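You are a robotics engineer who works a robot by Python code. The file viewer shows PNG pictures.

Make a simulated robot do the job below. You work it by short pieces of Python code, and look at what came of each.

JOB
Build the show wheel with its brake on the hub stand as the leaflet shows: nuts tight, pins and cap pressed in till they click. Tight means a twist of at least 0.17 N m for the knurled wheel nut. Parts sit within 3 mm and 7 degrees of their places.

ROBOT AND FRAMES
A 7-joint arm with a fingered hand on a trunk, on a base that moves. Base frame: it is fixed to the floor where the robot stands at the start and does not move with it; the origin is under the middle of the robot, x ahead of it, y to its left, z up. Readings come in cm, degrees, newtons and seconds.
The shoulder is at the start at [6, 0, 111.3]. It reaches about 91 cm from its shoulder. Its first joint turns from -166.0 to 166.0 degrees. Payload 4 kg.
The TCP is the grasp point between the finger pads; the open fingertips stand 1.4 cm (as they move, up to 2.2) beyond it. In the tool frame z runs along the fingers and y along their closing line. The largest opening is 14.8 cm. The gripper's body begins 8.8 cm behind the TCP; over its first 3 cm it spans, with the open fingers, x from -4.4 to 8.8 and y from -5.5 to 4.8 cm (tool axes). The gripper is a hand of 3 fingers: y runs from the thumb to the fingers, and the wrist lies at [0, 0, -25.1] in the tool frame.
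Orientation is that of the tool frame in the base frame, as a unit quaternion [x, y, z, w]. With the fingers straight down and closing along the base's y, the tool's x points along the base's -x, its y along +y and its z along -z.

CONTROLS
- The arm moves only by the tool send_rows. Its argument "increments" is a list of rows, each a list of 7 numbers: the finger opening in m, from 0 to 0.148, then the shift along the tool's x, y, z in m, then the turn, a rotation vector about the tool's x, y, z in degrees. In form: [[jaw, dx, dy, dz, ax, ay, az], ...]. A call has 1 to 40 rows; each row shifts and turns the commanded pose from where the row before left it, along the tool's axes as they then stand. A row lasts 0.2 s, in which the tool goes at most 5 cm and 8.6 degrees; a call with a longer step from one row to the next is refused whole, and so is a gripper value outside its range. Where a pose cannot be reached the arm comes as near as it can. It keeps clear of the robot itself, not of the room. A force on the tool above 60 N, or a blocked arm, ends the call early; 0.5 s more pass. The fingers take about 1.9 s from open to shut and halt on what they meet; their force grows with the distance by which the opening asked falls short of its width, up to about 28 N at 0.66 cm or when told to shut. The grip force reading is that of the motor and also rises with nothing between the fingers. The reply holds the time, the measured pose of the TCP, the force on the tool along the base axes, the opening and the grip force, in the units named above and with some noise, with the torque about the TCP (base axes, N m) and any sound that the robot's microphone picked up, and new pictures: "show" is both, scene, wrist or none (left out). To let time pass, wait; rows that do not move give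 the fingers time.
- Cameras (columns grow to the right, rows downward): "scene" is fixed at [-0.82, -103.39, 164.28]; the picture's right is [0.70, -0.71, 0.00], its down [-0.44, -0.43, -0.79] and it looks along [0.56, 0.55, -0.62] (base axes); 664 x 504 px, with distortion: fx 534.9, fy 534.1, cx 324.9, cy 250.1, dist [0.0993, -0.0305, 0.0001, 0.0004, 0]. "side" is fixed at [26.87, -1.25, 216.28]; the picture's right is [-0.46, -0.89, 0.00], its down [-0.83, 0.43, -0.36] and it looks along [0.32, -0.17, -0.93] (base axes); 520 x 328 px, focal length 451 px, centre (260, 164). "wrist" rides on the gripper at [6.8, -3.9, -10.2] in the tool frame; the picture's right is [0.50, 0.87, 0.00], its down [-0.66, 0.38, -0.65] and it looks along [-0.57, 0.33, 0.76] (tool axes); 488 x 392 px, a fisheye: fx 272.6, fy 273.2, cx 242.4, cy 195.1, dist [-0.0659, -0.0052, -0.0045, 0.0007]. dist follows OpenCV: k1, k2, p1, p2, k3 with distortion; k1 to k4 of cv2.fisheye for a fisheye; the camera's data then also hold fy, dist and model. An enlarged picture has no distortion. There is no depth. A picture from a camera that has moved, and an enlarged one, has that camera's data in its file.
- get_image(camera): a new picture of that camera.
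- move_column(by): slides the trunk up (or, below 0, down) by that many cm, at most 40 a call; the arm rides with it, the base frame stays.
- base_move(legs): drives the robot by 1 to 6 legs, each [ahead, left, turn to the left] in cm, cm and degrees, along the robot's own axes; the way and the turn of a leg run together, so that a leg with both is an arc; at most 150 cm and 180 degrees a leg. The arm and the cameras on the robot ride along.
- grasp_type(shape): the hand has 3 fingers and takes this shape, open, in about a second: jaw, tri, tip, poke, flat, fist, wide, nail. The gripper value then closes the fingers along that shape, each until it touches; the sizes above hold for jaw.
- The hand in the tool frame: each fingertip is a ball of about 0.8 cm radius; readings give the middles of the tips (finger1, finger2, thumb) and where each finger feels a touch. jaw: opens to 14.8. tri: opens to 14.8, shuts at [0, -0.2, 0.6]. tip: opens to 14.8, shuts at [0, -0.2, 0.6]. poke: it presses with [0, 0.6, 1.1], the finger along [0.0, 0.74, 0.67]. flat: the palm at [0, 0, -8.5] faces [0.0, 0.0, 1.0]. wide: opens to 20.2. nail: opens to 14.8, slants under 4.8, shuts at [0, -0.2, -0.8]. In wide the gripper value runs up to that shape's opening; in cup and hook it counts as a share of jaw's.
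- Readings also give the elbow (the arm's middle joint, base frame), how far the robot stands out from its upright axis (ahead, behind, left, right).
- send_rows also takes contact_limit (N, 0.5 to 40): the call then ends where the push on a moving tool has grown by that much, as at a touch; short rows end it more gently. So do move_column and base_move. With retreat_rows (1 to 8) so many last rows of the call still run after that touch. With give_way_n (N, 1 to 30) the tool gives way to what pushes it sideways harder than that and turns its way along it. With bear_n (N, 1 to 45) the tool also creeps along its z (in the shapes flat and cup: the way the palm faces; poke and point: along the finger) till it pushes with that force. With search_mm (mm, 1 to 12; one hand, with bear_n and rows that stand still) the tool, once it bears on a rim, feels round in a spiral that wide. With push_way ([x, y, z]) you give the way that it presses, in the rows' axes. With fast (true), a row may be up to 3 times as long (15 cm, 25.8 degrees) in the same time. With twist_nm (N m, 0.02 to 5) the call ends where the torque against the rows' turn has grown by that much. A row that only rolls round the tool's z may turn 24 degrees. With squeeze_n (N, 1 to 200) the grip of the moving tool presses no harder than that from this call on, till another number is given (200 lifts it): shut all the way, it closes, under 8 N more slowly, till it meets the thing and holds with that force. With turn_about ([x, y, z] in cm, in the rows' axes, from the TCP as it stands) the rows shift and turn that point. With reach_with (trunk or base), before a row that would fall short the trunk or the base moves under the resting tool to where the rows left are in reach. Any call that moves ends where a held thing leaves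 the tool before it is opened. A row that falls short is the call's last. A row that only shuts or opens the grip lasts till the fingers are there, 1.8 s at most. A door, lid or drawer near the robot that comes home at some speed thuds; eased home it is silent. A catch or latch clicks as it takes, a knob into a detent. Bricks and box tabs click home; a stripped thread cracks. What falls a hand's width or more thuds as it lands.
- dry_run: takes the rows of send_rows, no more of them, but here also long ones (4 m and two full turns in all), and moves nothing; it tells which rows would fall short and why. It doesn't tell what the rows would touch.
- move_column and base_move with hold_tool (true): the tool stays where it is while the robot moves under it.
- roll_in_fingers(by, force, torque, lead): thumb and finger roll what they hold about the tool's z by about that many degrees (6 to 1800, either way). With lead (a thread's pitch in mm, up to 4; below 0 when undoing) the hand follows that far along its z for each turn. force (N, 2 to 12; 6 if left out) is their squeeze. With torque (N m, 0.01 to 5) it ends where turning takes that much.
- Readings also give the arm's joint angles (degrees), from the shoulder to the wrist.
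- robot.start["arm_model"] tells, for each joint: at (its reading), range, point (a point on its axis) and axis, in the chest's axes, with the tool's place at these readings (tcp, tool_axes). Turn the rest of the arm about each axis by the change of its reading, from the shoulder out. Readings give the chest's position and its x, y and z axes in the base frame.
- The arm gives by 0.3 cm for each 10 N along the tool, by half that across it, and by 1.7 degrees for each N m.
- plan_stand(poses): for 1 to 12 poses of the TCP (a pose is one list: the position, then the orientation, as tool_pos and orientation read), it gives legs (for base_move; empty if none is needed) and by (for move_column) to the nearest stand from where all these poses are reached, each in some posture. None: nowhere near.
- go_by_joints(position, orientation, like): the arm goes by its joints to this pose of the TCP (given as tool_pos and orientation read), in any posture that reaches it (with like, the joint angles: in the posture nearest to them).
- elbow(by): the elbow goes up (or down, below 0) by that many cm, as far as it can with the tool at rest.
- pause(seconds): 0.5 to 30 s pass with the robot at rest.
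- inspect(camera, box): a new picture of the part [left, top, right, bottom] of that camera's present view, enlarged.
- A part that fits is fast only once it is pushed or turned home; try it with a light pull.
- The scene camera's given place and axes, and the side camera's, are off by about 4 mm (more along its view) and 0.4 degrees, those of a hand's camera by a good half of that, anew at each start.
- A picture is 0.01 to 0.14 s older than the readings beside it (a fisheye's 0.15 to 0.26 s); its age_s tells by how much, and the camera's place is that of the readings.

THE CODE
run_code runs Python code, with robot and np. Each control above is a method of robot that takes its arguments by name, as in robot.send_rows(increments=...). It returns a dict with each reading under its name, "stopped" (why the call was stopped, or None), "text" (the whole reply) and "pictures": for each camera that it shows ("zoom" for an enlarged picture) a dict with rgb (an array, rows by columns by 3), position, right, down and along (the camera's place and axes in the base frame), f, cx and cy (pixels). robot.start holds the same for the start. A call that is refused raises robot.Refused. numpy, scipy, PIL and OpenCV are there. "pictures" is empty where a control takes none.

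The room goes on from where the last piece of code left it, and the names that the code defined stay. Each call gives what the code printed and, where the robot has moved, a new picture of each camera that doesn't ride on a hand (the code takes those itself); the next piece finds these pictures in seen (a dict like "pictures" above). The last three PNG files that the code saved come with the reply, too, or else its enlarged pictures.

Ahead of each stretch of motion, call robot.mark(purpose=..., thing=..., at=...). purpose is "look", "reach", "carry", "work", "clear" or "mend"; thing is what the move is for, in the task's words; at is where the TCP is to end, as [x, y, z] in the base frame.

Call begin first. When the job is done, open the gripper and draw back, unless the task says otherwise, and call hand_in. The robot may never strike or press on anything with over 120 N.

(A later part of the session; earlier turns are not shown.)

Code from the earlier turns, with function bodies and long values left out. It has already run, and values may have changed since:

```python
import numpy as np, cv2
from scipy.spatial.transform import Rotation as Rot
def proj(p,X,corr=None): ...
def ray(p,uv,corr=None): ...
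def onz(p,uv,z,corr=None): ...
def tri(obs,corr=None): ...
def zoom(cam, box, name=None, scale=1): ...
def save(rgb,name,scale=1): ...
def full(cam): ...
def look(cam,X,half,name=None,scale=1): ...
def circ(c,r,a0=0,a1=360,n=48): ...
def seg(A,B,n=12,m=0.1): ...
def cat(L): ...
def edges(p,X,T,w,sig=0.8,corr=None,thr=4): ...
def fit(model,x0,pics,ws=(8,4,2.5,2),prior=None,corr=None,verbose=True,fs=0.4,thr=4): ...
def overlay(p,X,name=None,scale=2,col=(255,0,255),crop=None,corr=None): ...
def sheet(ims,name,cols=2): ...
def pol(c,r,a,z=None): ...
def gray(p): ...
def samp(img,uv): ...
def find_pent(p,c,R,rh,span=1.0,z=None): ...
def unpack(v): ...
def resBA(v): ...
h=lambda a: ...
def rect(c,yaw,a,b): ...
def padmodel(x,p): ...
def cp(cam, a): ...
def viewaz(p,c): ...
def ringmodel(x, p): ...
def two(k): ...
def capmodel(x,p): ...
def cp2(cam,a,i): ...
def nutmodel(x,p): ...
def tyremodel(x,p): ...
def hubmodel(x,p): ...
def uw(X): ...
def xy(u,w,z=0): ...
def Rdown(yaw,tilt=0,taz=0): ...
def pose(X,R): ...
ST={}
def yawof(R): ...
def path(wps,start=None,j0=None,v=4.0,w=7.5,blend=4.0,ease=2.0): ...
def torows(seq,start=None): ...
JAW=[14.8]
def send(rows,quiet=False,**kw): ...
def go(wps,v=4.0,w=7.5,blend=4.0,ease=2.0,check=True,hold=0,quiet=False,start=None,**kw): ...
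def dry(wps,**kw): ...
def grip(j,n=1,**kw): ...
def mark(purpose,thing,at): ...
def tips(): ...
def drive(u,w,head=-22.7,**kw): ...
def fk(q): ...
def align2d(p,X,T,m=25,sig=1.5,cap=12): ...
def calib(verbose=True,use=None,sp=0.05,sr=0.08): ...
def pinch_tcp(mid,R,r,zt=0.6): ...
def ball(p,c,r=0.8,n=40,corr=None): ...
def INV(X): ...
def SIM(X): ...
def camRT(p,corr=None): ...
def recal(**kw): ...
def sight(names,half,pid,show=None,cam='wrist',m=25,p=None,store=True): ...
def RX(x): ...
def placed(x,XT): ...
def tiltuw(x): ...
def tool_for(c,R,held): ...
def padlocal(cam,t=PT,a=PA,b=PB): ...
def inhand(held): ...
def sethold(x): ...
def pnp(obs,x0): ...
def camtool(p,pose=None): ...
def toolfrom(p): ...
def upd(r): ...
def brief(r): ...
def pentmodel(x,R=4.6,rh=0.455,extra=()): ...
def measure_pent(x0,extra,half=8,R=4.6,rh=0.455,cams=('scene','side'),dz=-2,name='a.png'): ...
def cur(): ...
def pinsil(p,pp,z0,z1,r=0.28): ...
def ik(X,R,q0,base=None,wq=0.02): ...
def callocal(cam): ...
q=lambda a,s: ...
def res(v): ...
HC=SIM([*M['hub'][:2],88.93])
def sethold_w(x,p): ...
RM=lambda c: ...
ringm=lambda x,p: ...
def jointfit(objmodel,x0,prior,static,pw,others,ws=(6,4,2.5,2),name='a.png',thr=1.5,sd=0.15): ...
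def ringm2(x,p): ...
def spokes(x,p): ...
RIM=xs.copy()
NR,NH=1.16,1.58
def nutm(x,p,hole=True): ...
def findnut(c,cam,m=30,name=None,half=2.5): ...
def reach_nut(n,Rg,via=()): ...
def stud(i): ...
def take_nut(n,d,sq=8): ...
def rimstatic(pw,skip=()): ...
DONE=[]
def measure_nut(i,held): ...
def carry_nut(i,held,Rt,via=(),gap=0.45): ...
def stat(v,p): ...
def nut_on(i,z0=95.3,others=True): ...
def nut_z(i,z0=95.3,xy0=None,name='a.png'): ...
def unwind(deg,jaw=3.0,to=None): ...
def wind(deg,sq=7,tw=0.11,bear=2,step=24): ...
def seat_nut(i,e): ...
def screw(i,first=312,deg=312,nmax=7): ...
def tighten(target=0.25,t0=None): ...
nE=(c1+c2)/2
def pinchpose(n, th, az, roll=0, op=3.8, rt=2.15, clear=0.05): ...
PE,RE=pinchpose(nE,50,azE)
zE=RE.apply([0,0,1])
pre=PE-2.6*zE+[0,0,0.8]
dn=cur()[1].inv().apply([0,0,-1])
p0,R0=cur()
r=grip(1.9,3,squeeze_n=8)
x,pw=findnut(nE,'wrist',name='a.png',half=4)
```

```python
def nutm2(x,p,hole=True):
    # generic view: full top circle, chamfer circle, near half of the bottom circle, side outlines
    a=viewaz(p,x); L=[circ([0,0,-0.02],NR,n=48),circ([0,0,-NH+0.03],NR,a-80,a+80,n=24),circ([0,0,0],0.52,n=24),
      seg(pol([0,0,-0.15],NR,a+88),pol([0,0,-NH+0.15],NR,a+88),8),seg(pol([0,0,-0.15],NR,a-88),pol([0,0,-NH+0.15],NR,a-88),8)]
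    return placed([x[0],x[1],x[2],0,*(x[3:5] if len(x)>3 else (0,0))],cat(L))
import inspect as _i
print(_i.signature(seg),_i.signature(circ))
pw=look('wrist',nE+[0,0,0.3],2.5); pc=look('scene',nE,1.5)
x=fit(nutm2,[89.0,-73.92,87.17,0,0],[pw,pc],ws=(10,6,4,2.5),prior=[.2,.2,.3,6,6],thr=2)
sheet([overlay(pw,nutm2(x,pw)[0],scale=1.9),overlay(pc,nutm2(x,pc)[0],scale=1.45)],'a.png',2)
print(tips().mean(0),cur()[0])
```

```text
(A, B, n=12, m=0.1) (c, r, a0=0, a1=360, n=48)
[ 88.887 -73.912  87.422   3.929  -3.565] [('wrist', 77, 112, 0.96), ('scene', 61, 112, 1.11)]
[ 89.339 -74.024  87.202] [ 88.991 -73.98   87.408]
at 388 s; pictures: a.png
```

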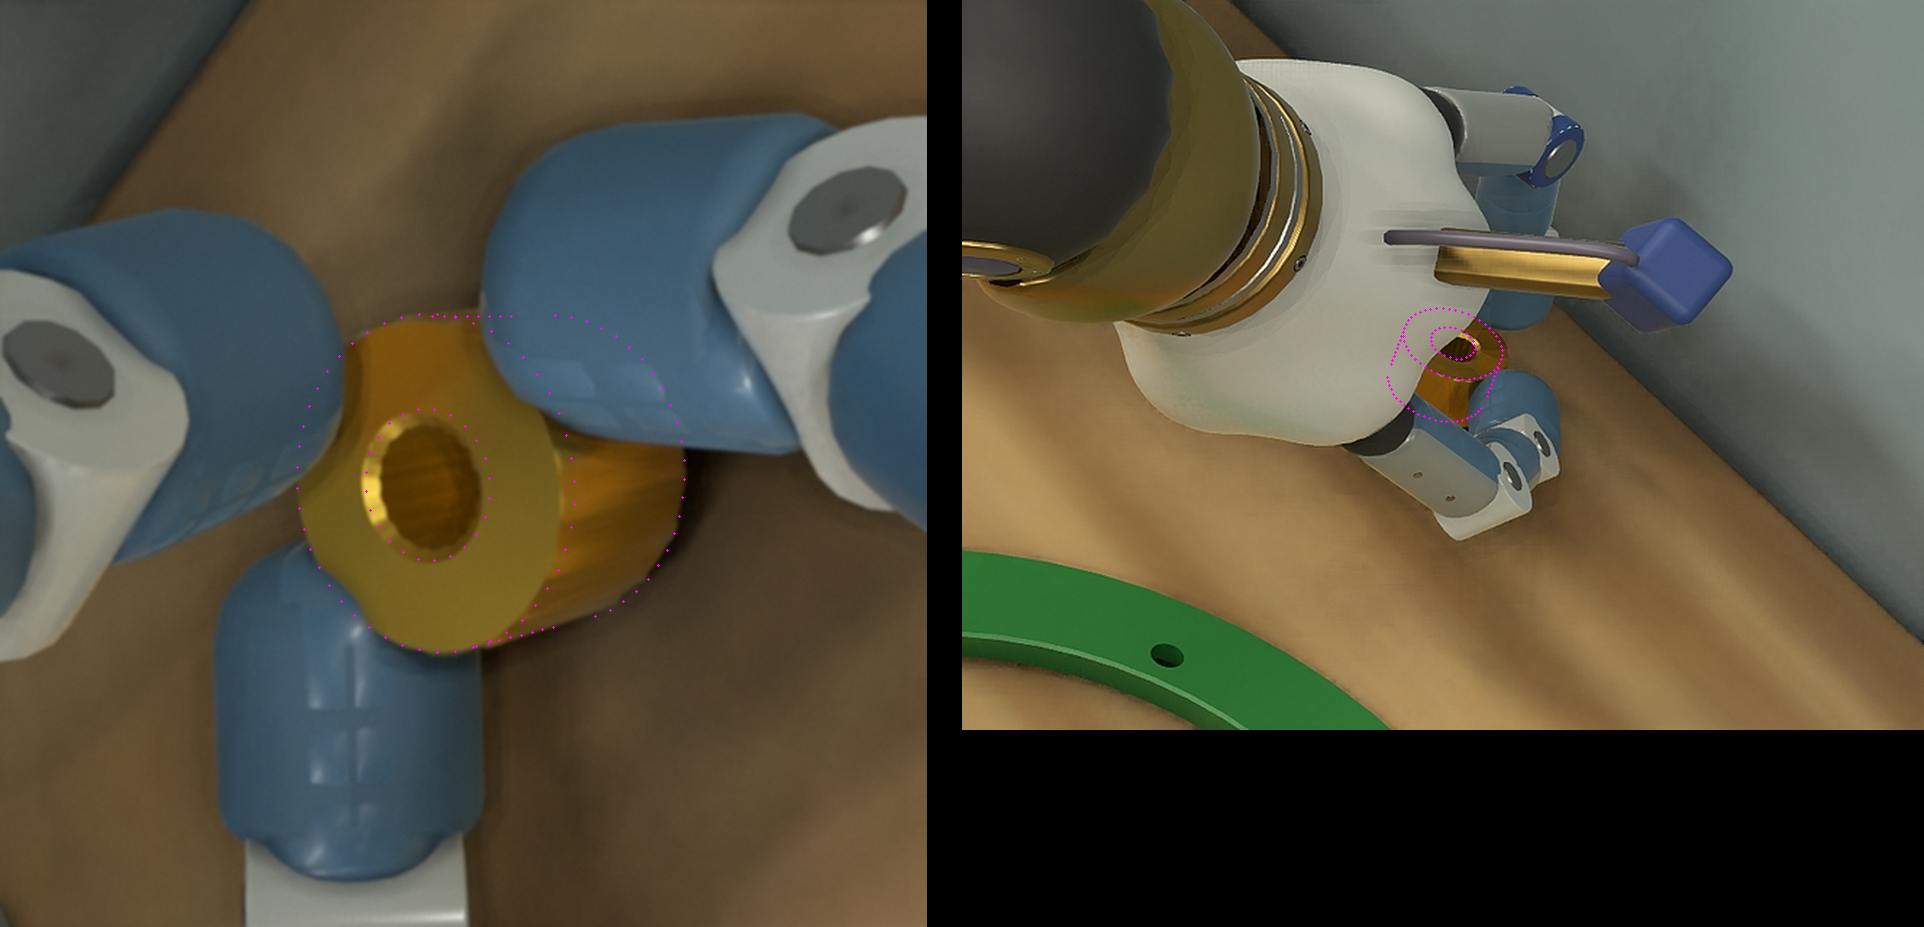

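```python
for t0 in (0,5,10):
    x=fit(nutm2,[89.1,-73.92,87.25,1,t0],[pw],ws=(12,8,4,2.5),prior=[.4,.4,.4,10,10],thr=2)
x2=fit(nutm2,x,[pw,pc],ws=(6,4,2.5),prior=[.4,.4,.4,10,10],thr=2)
sheet([overlay(pw,nutm2(x,pw)[0],scale=1.9),overlay(pc,nutm2(x,pc)[0],scale=1.45)],'a.png',2)
```

```text
[ 88.952 -73.833  87.382  -0.996  -2.042] [('wrist', 91, 112, 0.61)]
[ 88.956 -73.829  87.375  -0.8    -1.927] [('wrist', 91, 112, 0.56)]
[ 88.953 -73.831  87.38   -0.917  -2.013] [('wrist', 91, 112, 0.59)]
[ 88.966 -73.82   87.355  -0.753  -1.842] [('wrist', 93, 112, 0.61), ('scene', 42, 112, 1.1)]
at 388 s; pictures: a.png
```

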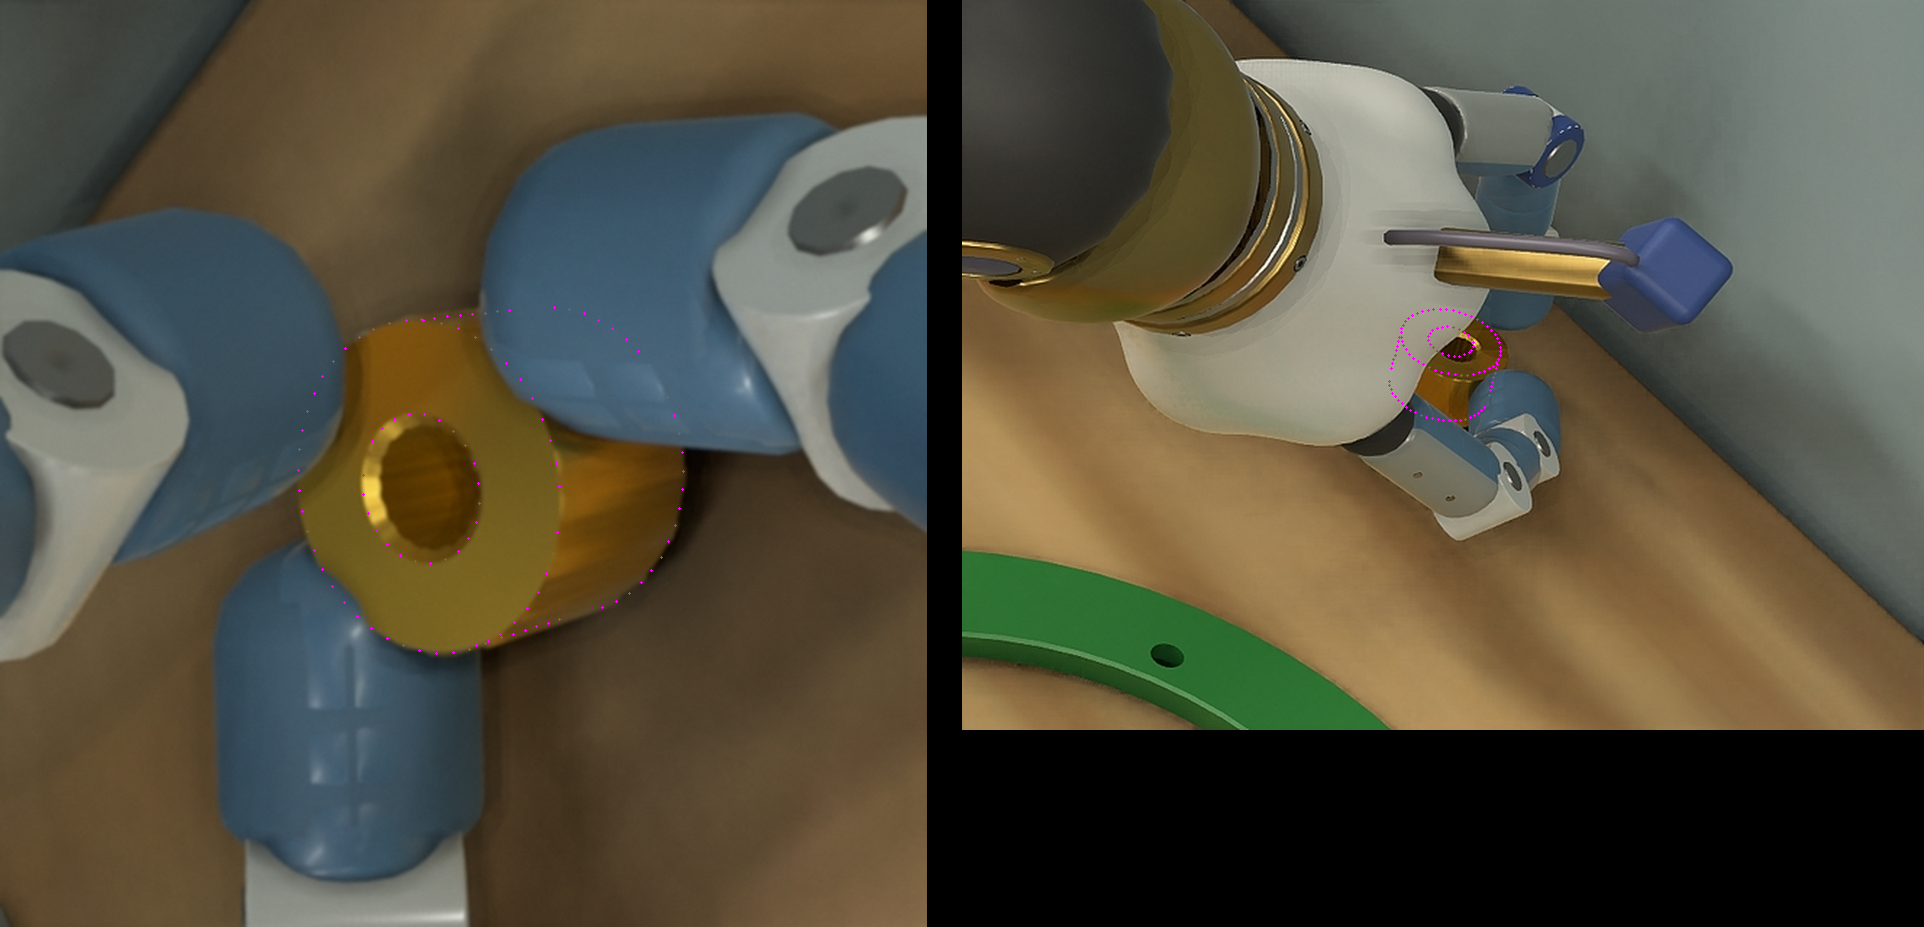

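```python
held=sethold_w([*x[:3],0,x[3],x[4]],pw); print(held[0])
def nut_goal(i,daz,gap=0.45):
    return tool_for(stud(i)+[0,0,NH+gap],Rot.from_euler('z',daz,degrees=True),held)
p0,R0=cur()
for daz in (35,50,65,80):
    P,R=nut_goal(3,daz)
    wps=[(p0+[-1.5,0.4,2.5],R0),(xy(88,-34,97),R0),(P+[0,0,3.5]-3*np.r_[R.apply([0,0,1])[:2],0],R),(P+[0,0,1.5],R),(P,R)]
    print(daz,dry(wps,v=3.2))
    q=np.array(ST['joint angles'])
    from scipy.spatial.transform import Slerp
    pts=[(p0,R0)]+wps
    for (a,Ra),(b,Rb) in zip(pts[:-1],pts[1:]):
        for s in np.linspace(0,1,8)[1:]:
            q,err,el=ik(a+(b-a)*s,Slerp([0,1],Rot.concatenate([Ra,Rb]))(s),q)
    print(q,err,uw(el),el[2])
```

```text
[-0.053  0.155 -0.02 ]
26 every row is in reach
fingertips at the last pose, as now bent (base frame): [[55.3, -22.6, 95.8], [54.0, -19.4, 95.9], [55.7, -20.7, 97.5]]
35 {'stopped': None, 'text': 'every row is in reach\nfingertips at the last pose, as now bent (base frame): [[55.3, -22.6, 95.8], [54.0, -19.4, 95.9], [55.7, -20.7, 97.5]]', 'every row is in reach': '', 'fingertips at the last pose, as now bent (base frame)': [[55.3, -22.6, 95.8], [54.0, -19.4, 95.9], [55.7, -20.7, 97.5]], 'pictures': {}}
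[-98.2  27.4 -50.4 139.3 161.   27.4  37.8] 0.0 [ 27.501 -17.546] 140.0
26 every row is in reach
fingertips at the last pose, as now bent (base frame): [[55.6, -22.4, 95.8], [53.6, -19.6, 95.9], [55.6, -20.4, 97.5]]
50 {'stopped': None, 'text': 'every row is in reach\nfingertips at the last pose, as now bent (base frame): [[55.6, -22.4, 95.8], [53.6, -19.6, 95.9], [55.6, -20.4, 97.5]]', 'every row is in reach': '', 'fingertips at the last pose, as now bent (base frame)': [[55.6, -22.4, 95.8], [53.6, -19.6, 95.9], [55.6, -20.4, 97.5]], 'pictures': {}}
[-61.9  20.  -20.1 138.7 146.   30.4  25. ] 0.0 [ 35.294 -22.958] 141.7
26 every row is in reach
fingertips at the last pose, as now bent (base frame): [[55.9, -22.0, 95.8], [53.3, -19.9, 95.8], [55.4, -20.2, 97.5]]
65 {'stopped': None, 'text': 'every row is in reach\nfingertips at the last pose, as now bent (base frame): [[55.9, -22.0, 95.8], [53.3, -19.9, 95.8], [55.4, -20.2, 97.5]]', 'every row is in reach': '', 'fingertips at the last pose, as now bent (base frame)': [[55.9, -22.0, 95.8], [53.3, -19.9, 95.8], [55.4, -20.2, 97.5]], 'pictures': {}}
[-50.   21.9 -16.  134.4 117.1  36.9  34.2] 0.0 [ 38.241 -23.785] 141.1
26 every row is in reach
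fingertips at the last pose, as now bent (base frame): [[56.2, -21.7, 95.8], [53.0, -20.3, 95.8], [55.2, -20.1, 97.5]]
80 {'stopped': None, 'text': 'every row is in reach\nfingertips at the last pose, as now bent (base frame): [[56.2, -21.7, 95.8], [53.0, -20.3, 95.8], [55.2, -20.1, 97.5]]', 'every row is in reach': '', 'fingertips at the last pose, as now bent (base frame)': [[56.2, -21.7, 95.8], [53.0, -20.3, 95.8], [55.2, -20.1, 97.5]], 'pictures': {}}
[-44.   25.8 -15.8 127.1  94.9  45.9  40.1] 0.0 [ 40.764 -23.597] 140.0
at 388 s; pictures: scene, side
```

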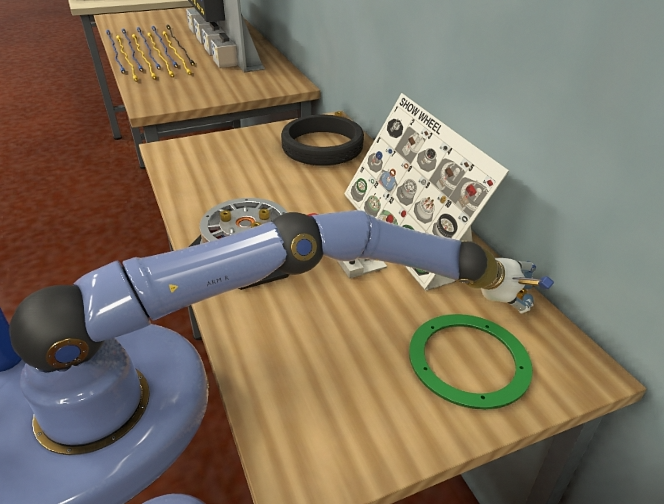

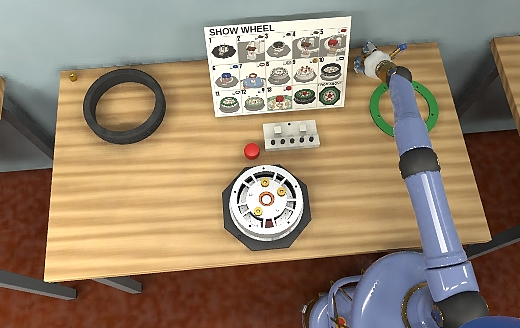

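```python
P,R=nut_goal(3,62,gap=0.5)
mark('carry','wheel nut',P)
r=go([(p0+[-1.5,0.4,2.5],R0),(xy(88,-34,97),R0),(P+[0,0,3.5]-3*np.r_[R.apply([0,0,1])[:2],0],R),(P+[0,0,1.5],R),(P,R)],v=3.0,blend=3,hold=3)
def measure_nut2(i,held,cams=('side','scene'),prior=(.15,.15,.15,4,4)):
    x0=inhand(held); pw=look('wrist',x0[:3]+[0,0,-2],5.5); ot=[look(c,x0[:3]+[0,0,-1],2) for c in cams]
    x,dw=jointfit(nutm2,[*x0[:3],x0[4],x0[5]],list(prior),rimstatic(pw,DONE+[i]),pw,ot,ws=(7,4,2.5,2))
    b=x[:3]+RX([*x[:3],0,x[3],x[4]]).apply([0,0,-NH]); e=b-stud(i); print('by hand',(x0[:3]-stud(i)-[0,0,NH]).round(2),'bottom - stud',e.round(3)); return x,e
x,e=measure_nut2(3,held,cams=('side',))
```

```text
t: 393.9; tool_pos: [54.57, -20.95, 96.66]; wrist_force: [0.2, -0.5, -0.7]; mean force: [-0.1, 0.17, -0.74]; wrist_torque: [0.0, -0.04, 0.01]; gripper_width: 2.45; finger_force: 8.3; fingertips: [[1.62, 0.59, 0.47], [-1.68, 0.49, 0.53], [0.02, -1.36, 0.23]]; touch: [[1.09, 0.59, 0.4], [-1.23, 0.52, 0.42], None]; joint angles: [-44.0, 21.1, -7.5, 135.1, 124.3, 32.3, 29.7]; joints allow a turn about the tool's z of: [190.0, -270.0]; TCP: [54.72, -20.95, 96.63]; yaw: -222.24; z_axis: [0.4932, 0.5553, -0.6696]
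[ 54.777 -20.89   96.532   0.16    0.061  -0.023  -0.045  -0.116] [('wrist', 216, 278, 0.45), ('side', 94, 112, 0.61)]
by hand [0.14 0.19 0.43] bottom - stud [0.317 0.305 0.434]
at 394 s; pictures: scene, side, a.png
```

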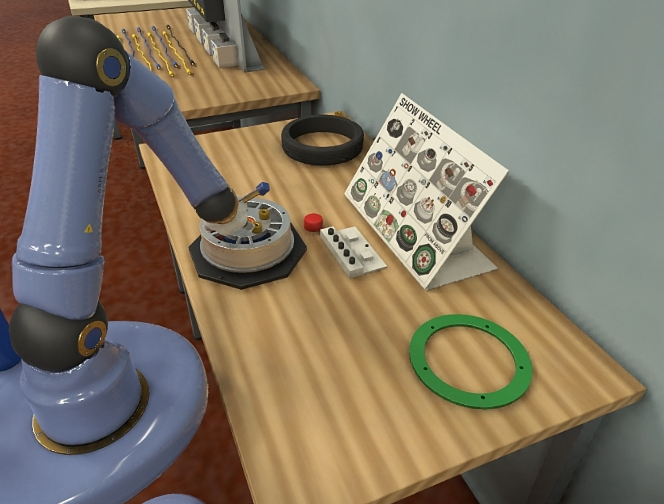

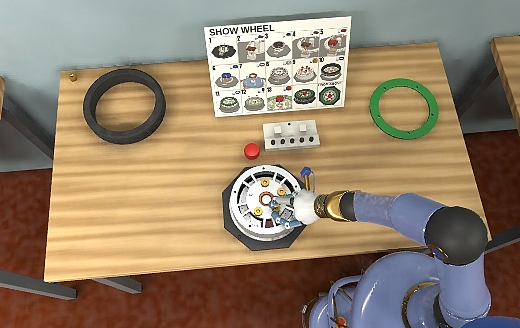

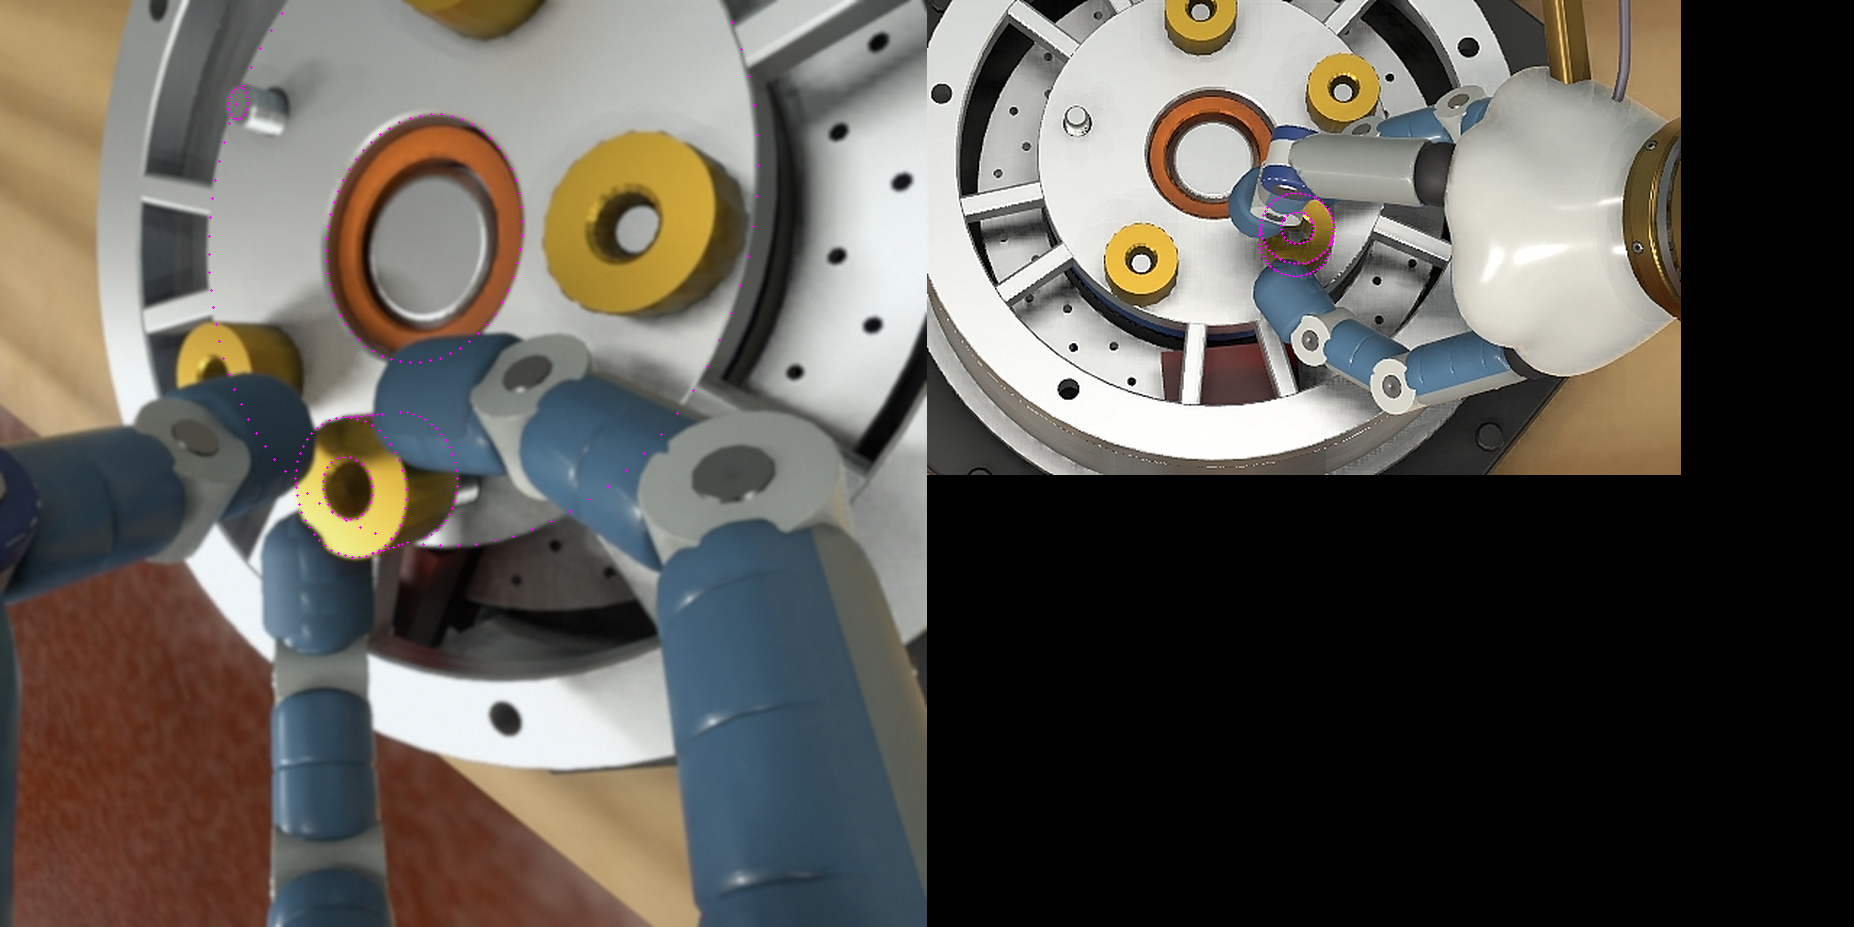

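```python
ps=look('side',np.r_[HC[:2],94.5],3.5)
for i in DONE:
    xi=fit(lambda x,p:nutm2([x[0],x[1],95.08],p),stud(i)[:2],[ps],ws=(4,3,2),thr=2,verbose=False); print(i,(xi-stud(i)[:2]).round(3))
xs=fit(lambda v,p:nutm2([v[0],v[1],x[2]],p),x[:2],[ps],ws=(4,3,2),thr=2); print((xs-stud(3)[:2]).round(3))
pw=look('wrist',x[:3]+[0,0,-1.5],2.5)
S=np.r_[np.array([pol(stud(3),0.4,a) for a in range(0,360,15)]),np.array([pol(stud(3)-[0,0,1.02],0.4,a) for a in range(0,360,15)])]
sheet([overlay(pw,np.r_[S,nutm2(x,pw)[0]]+[-0.023,-0.045,-0.116],scale=1.9),overlay(ps,np.concatenate([nutm2([*stud(i)[:2],95.08],ps)[0] for i in DONE]+[nutm2(x,ps)[0]]),scale=2)],'a.png',2)
```

```text
0 [ 0.017 -0.009]
2 [ 0.026 -0.021]
4 [ 0.037 -0.003]
[ 54.769 -20.89 ] [('side', 98, 112, 0.42)]
[0.309 0.3  ]
at 394 s; pictures: none, as the robot has not moved
```

```python
p0,R0=cur(); mark('carry','wheel nut',p0+[-0.29,-0.31,-0.9])
r=go([(p0+[-0.29,-0.31,-0.25],R0)],v=0.4,hold=2,quiet=True)
x,e=measure_nut2(3,held,cams=('side',))
```

```text
[ 54.428 -21.234  96.362  -0.155   1.027  -0.04   -0.01   -0.22 ] [('wrist', 218, 278, 0.47), ('side', 98, 112, 0.65)]
by hand [-0.17 -0.17  0.1 ] bottom - stud [-0.06  -0.048  0.264]
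at 395 s; pictures: scene, side, a.png
```

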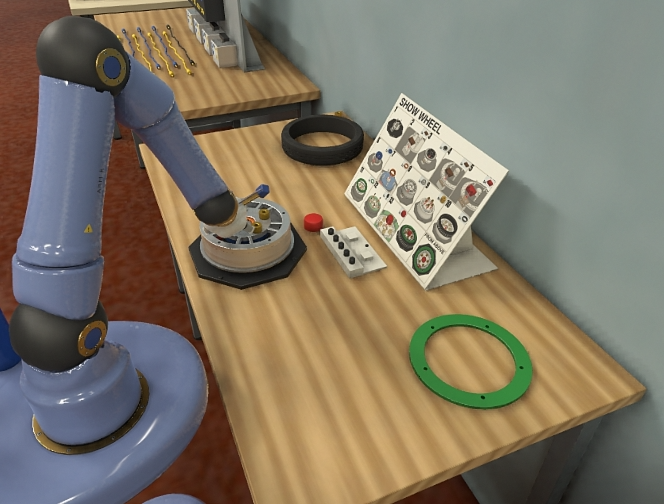

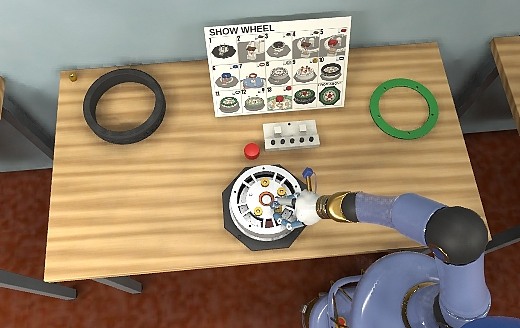

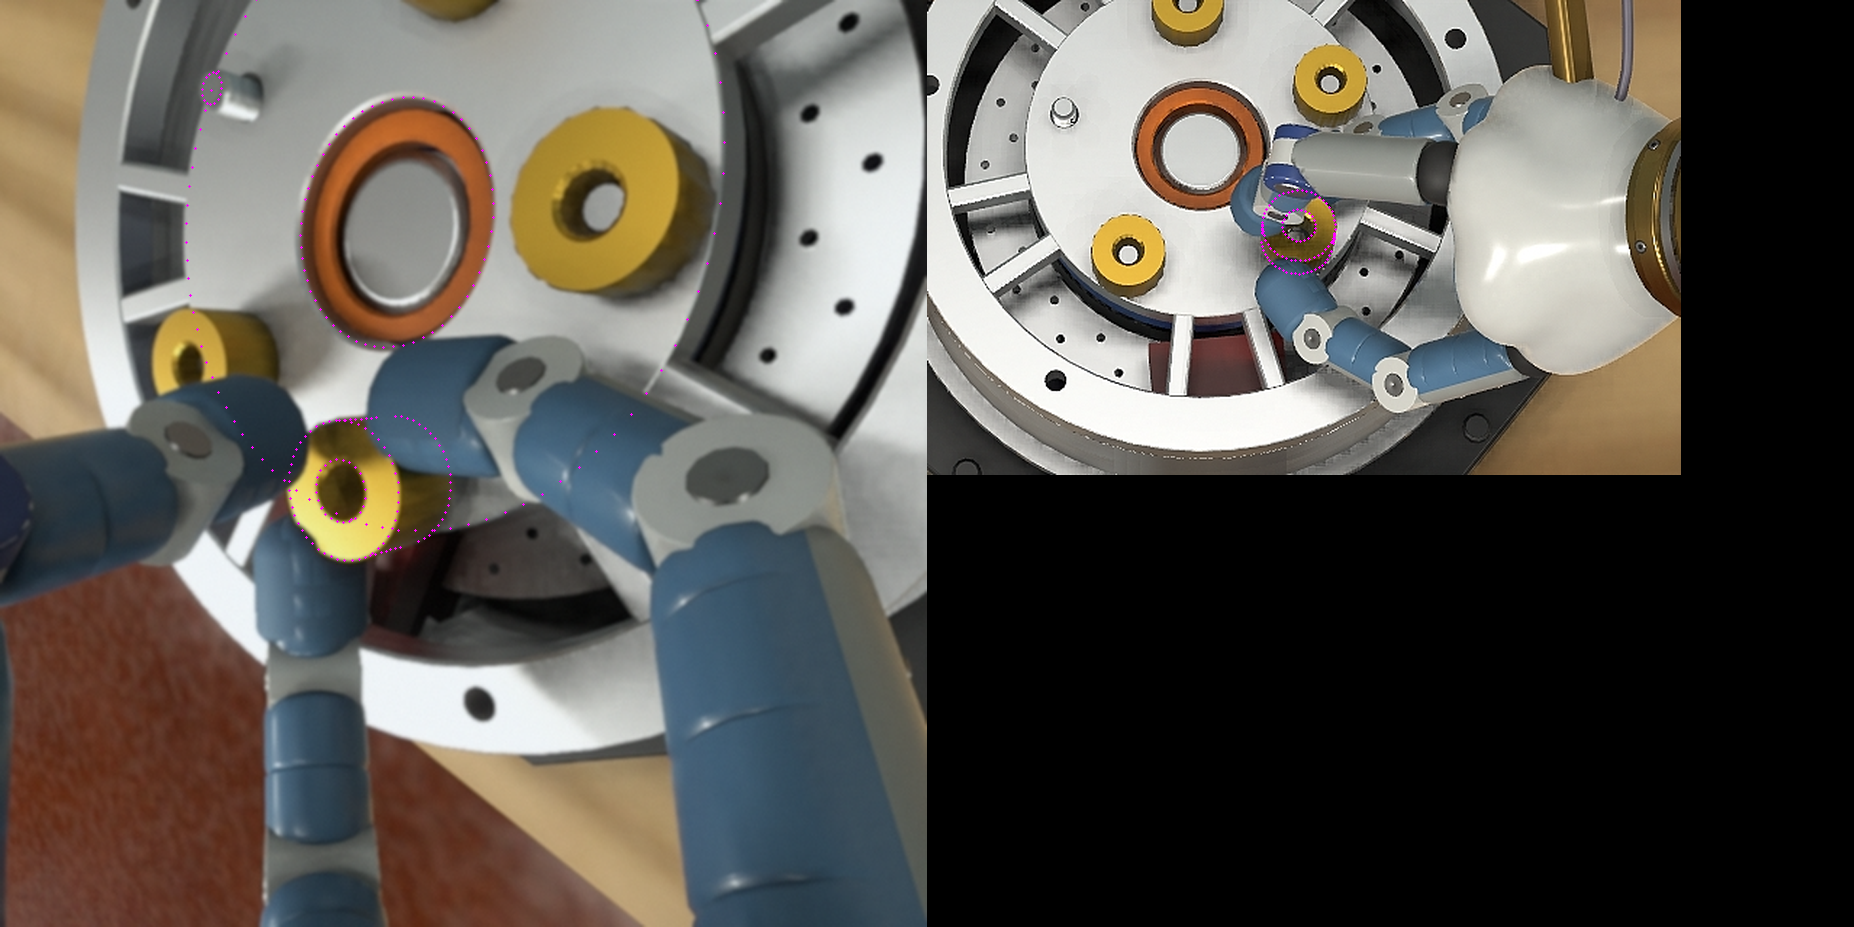

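```python
p0,R0=cur()
r=go([(p0+[0.06,0.04,-0.15],R0),(p0+[0.06,0.04,-0.7],R0)],v=0.2,blend=0.1,hold=2,contact_limit=3)
x,e=measure_nut2(3,held,cams=('side',),prior=(.3,.3,.3,4,4))
```

```text
t: 397.0; tool_pos: [54.43, -21.2, 95.66]; wrist_force: [-0.7, 0.8, 2.4]; mean force: [-0.49, -0.23, 2.48]; wrist_torque: [-0.03, 0.01, 0.05]; gripper_width: 2.41; finger_force: 7.6; fingertips: [[1.55, 0.47, 0.41], [-1.78, 0.52, 0.52], [0.02, -1.36, 0.23]]; touch: [[0.94, 0.55, 0.37], [-1.21, 0.36, 0.5], None]; joint angles: [-44.1, 22.4, -8.1, 135.9, 126.2, 34.0, 27.1]; joints allow a turn about the tool's z of: [190.0, -270.0]; TCP: [54.5, -21.16, 95.68]; yaw: -222.37; z_axis: [0.4939, 0.5556, -0.6689]
[ 54.465 -21.205  95.705  -1.142   1.069  -0.011   0.134  -0.111] [('wrist', 225, 278, 0.47), ('side', 95, 112, 0.64)]
by hand [-0.08 -0.03 -0.52] bottom - stud [-0.023 -0.047 -0.393]
at 397 s; pictures: scene, side, a.png
```

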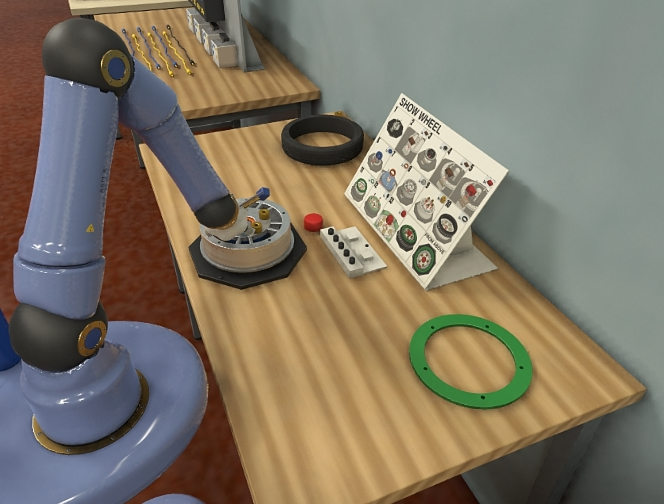

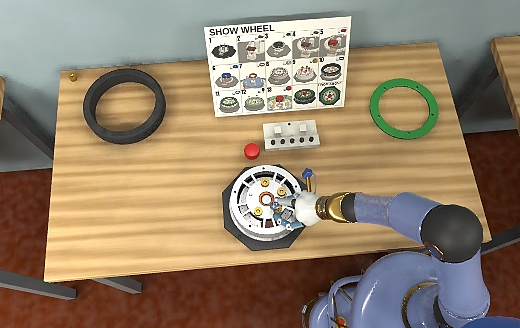

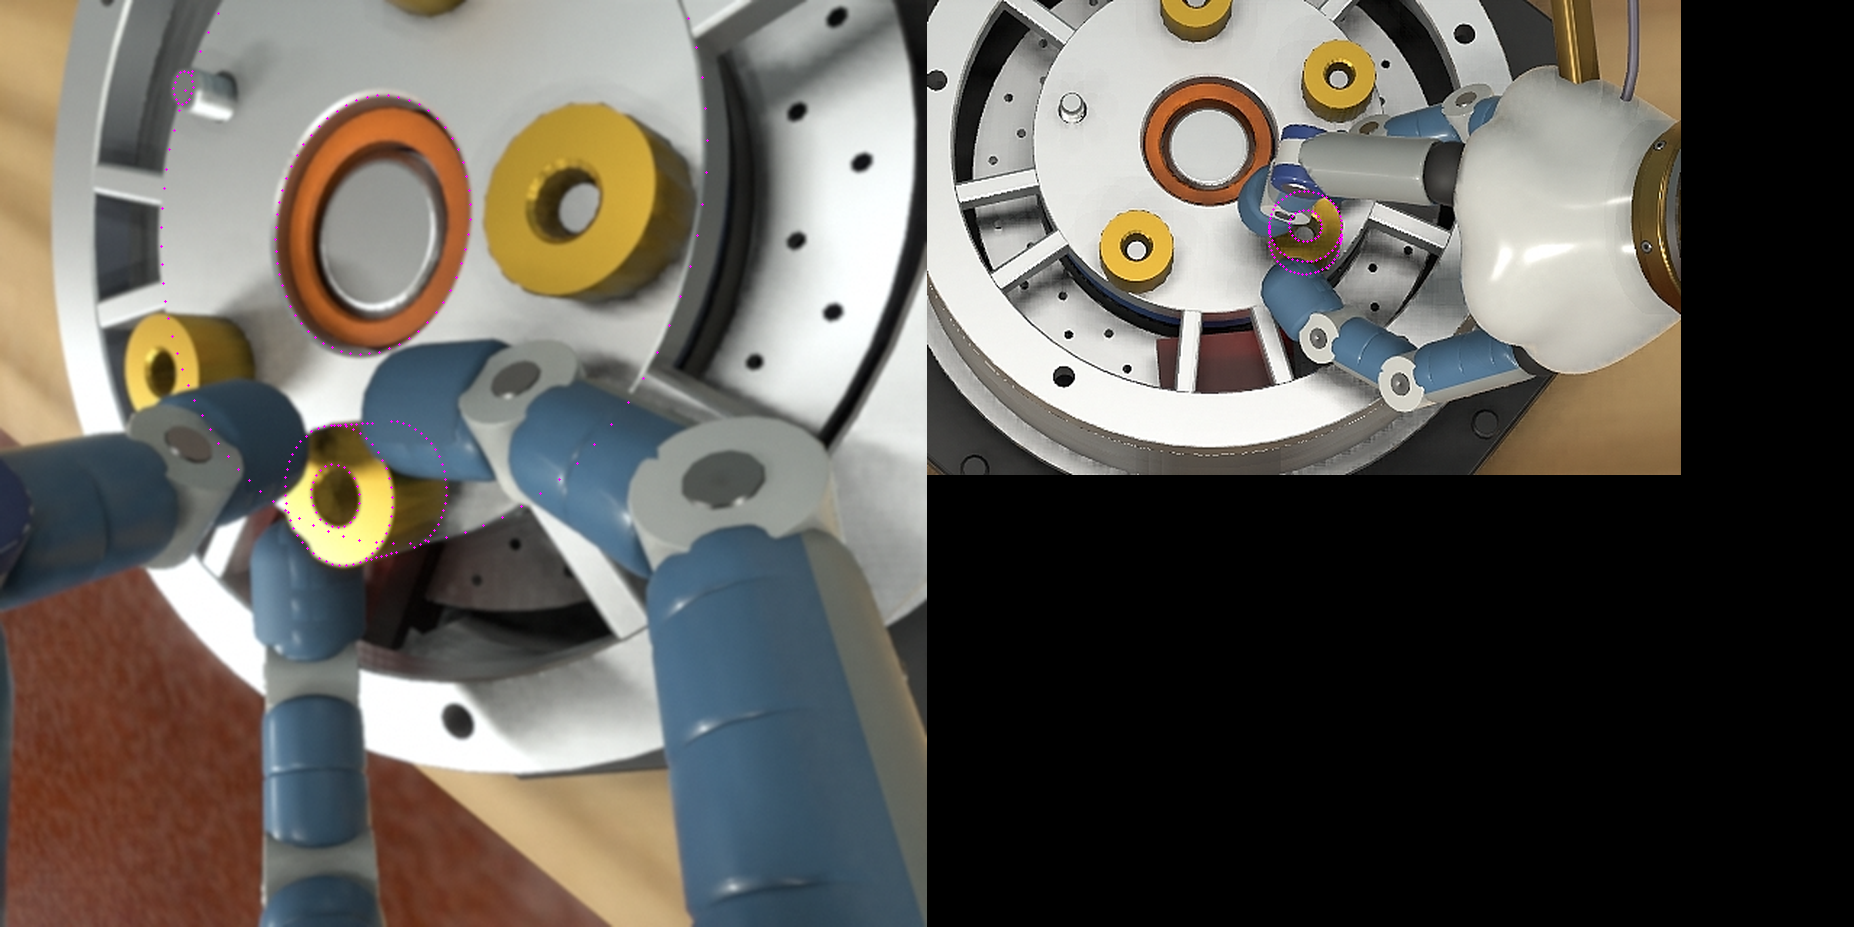

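```python
ax=np.r_[stud(3)[:2],95.55]
mark('reach','wheel nut',ax)
r=send([[0.034,0,0,0,0,0,0]],quiet=True); JAW[0]=3.4; print(r['wrist_force'],np.round(tips(),2))
p0,R0=cur()
r=go([(p0+[0,0,0.35],R0),(ax,Rdown(-180))],v=0.4,w=8.2,blend=0.2,quiet=True); print(r['tool_pos'],r['wrist_force'],r['joint angles'],r['stopped'])
r=send([[0.031,0,0,0,0,0,-24]]*11+[[0.031,0,0,0,0,0,0]]*1,quiet=True); JAW[0]=3.1; print(r['tool_pos'],r['wrist_force'],r['joint angles'],yawof(cur()[1]))
pw=look('wrist',stud(3),3); ps=look('side',stud(3),2); x=fit(nutm2,[*stud(3)[:2],95.6,0,0],[pw],ws=(14,6,3,2),prior=[.3,.3,.1,4,4]); overlay(pw,nutm2(x,pw)[0],'a.png',1.5)
print('nut - TCP',x[:3]-toolfrom(pw)[0]); x=nut_z(3,95.6,name='b.png')
```

```text
[-0.1, 0.7, -0.3] [[ 55.78 -22.98  94.29]
 [ 52.63 -19.93  94.32]
 [ 55.91 -19.58  97.06]]
[54.43, -21.22, 95.69] [0.4, 1.1, 0.1] [-66.9, 33.2, -24.0, 97.6, 16.8, 52.6, 103.7] None
[54.46, -21.18, 95.64] [-0.7, -0.9, -0.1] [-22.2, 36.5, 37.1, 97.4, -25.8, 54.9, -127.5] 84.27436611513991
[ 54.644 -21.421  95.787  -0.919  -0.267] [('wrist', 107, 112, 0.39)]
nut - TCP [ 0.01  -0.077  0.1  ]
nut top [ 54.459 -21.19   95.754] gap 0.678
at 404 s; pictures: scene, side, a.png, b.png
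```

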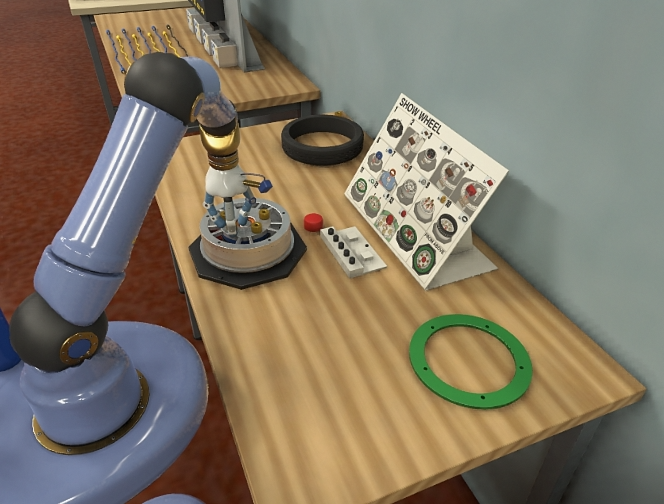

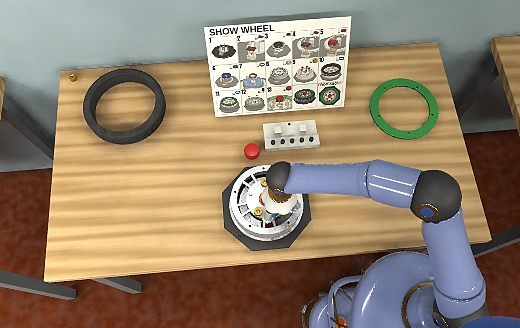

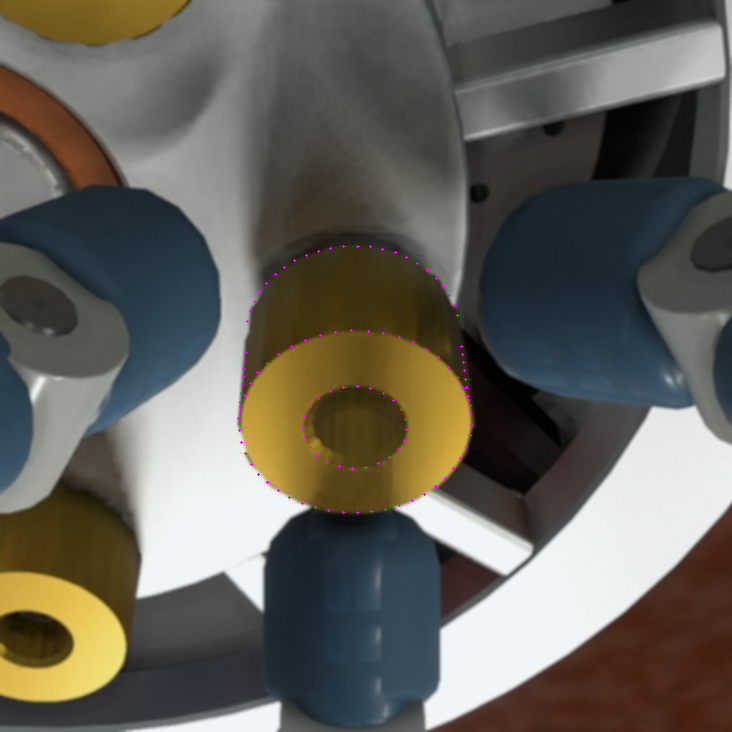

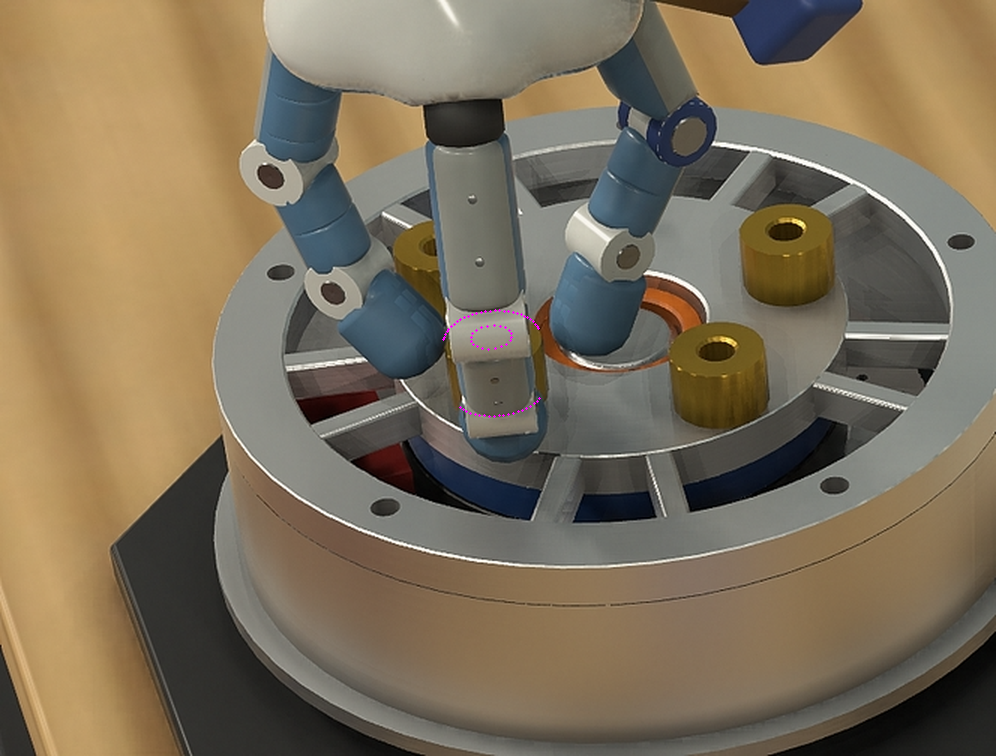

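```python
def unwind(deg,jaw=3.1,to=None):
    n=int(np.ceil(deg/24)); j=jaw/100
    r=send([[j,0,0,0,0,0,0]],quiet=True); JAW[0]=jaw; rows=[]
    if to is not None and np.linalg.norm(r['wrist_force'])<2.0:
        p0,R0=cur(); d=R0.inv().apply(np.array(to)-p0)/100
        if np.linalg.norm(d)>0.0012: rows.append([j,*d,0,0,0])
    return send(rows+[[j,0,0,0,0,0,-deg/n]]*n+[[j,0,0,0,0,0,0]],quiet=True)
def nut_h(i,z0):
    # nut height against the rim, hand camera only
    c=np.r_[stud(i)[:2],z0]; pw=look('wrist',c+[0,0,-2],5.5)
    x,dw=jointfit(nutm2,[*c,0,0],[.004,.004,.5,.3,.3],rimstatic(pw,DONE+[i]),pw,[],ws=(10,6,3,2),sd=0.3)
    print('   gap',round(x[2]-NH-RIM[2],3),'nut-TCP',(x[:3]+dw-toolfrom(pw)[0]).round(2)); return x,x[:3]+dw-toolfrom(pw)[0]
x,dd=nut_h(3,95.62)
mark('work','wheel nut',np.r_[stud(3)[:2],95.1]); last=x[2]
for k in range(4):
    r=wind(312,tw=0.1)
    if r['stopped']: break
    r=unwind(312,to=[54.46,-21.22,95.45-0.1*k])
    x,dd=nut_h(3,last-0.1)
    if x[2]>last-0.01 and k>0: print('no progress'); break
    last=x[2]
```

```text
[ 54.493 -21.278  95.84   -0.388  -0.375   0.131  -0.12   -0.088] [('wrist', 201, 278, 0.27)]
   gap 0.764 nut-TCP [-0.01 -0.05  0.07]
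t 408.3 pos [54.49, -21.26, 95.41] F [1.4, 2.2, 1.7] T [0.05, 0.0, 0.03] j7 147.6 turned 312 None
[ 54.534 -21.481  95.731  -0.345  -0.156  -0.07    0.092  -0.005] [('wrist', 204, 278, 0.28)]
   gap 0.655 nut-TCP [0.08 0.06 0.31]
t 416.8 pos [54.38, -21.44, 95.16] F [1.9, 1.0, 1.4] T [0.01, 0.0, 0.0] j7 148.4 turned 312 None
[ 54.504 -21.309  95.633   0.099  -0.258   0.054   0.126  -0.012] [('wrist', 208, 278, 0.36)]
   gap 0.557 nut-TCP [-0.06  0.    0.13]
t 426.5 pos [54.48, -21.03, 95.38] F [-1.0, -0.8, 0.3] T [0.01, 0.08, 0.0] j7 148.9 turned 312 None
[ 54.51  -21.346  95.53    0.064   0.139  -0.057   0.124  -0.149] [('wrist', 204, 278, 0.34)]
   gap 0.453 nut-TCP [-0.04  0.03  0.23]
t 435.5 pos [54.43, -21.3, 94.97] F [1.7, 2.1, 3.4] T [0.08, 0.0, -0.01] j7 149.0 turned 312 None
[ 54.586 -21.585  95.574  -1.456  -0.323  -0.039   0.236  -0.079] [('wrist', 207, 278, 0.37)]
   gap 0.498 nut-TCP [ 0.1  -0.01  0.55]
no progress
at 440 s; pictures: scene, side, a.png
```

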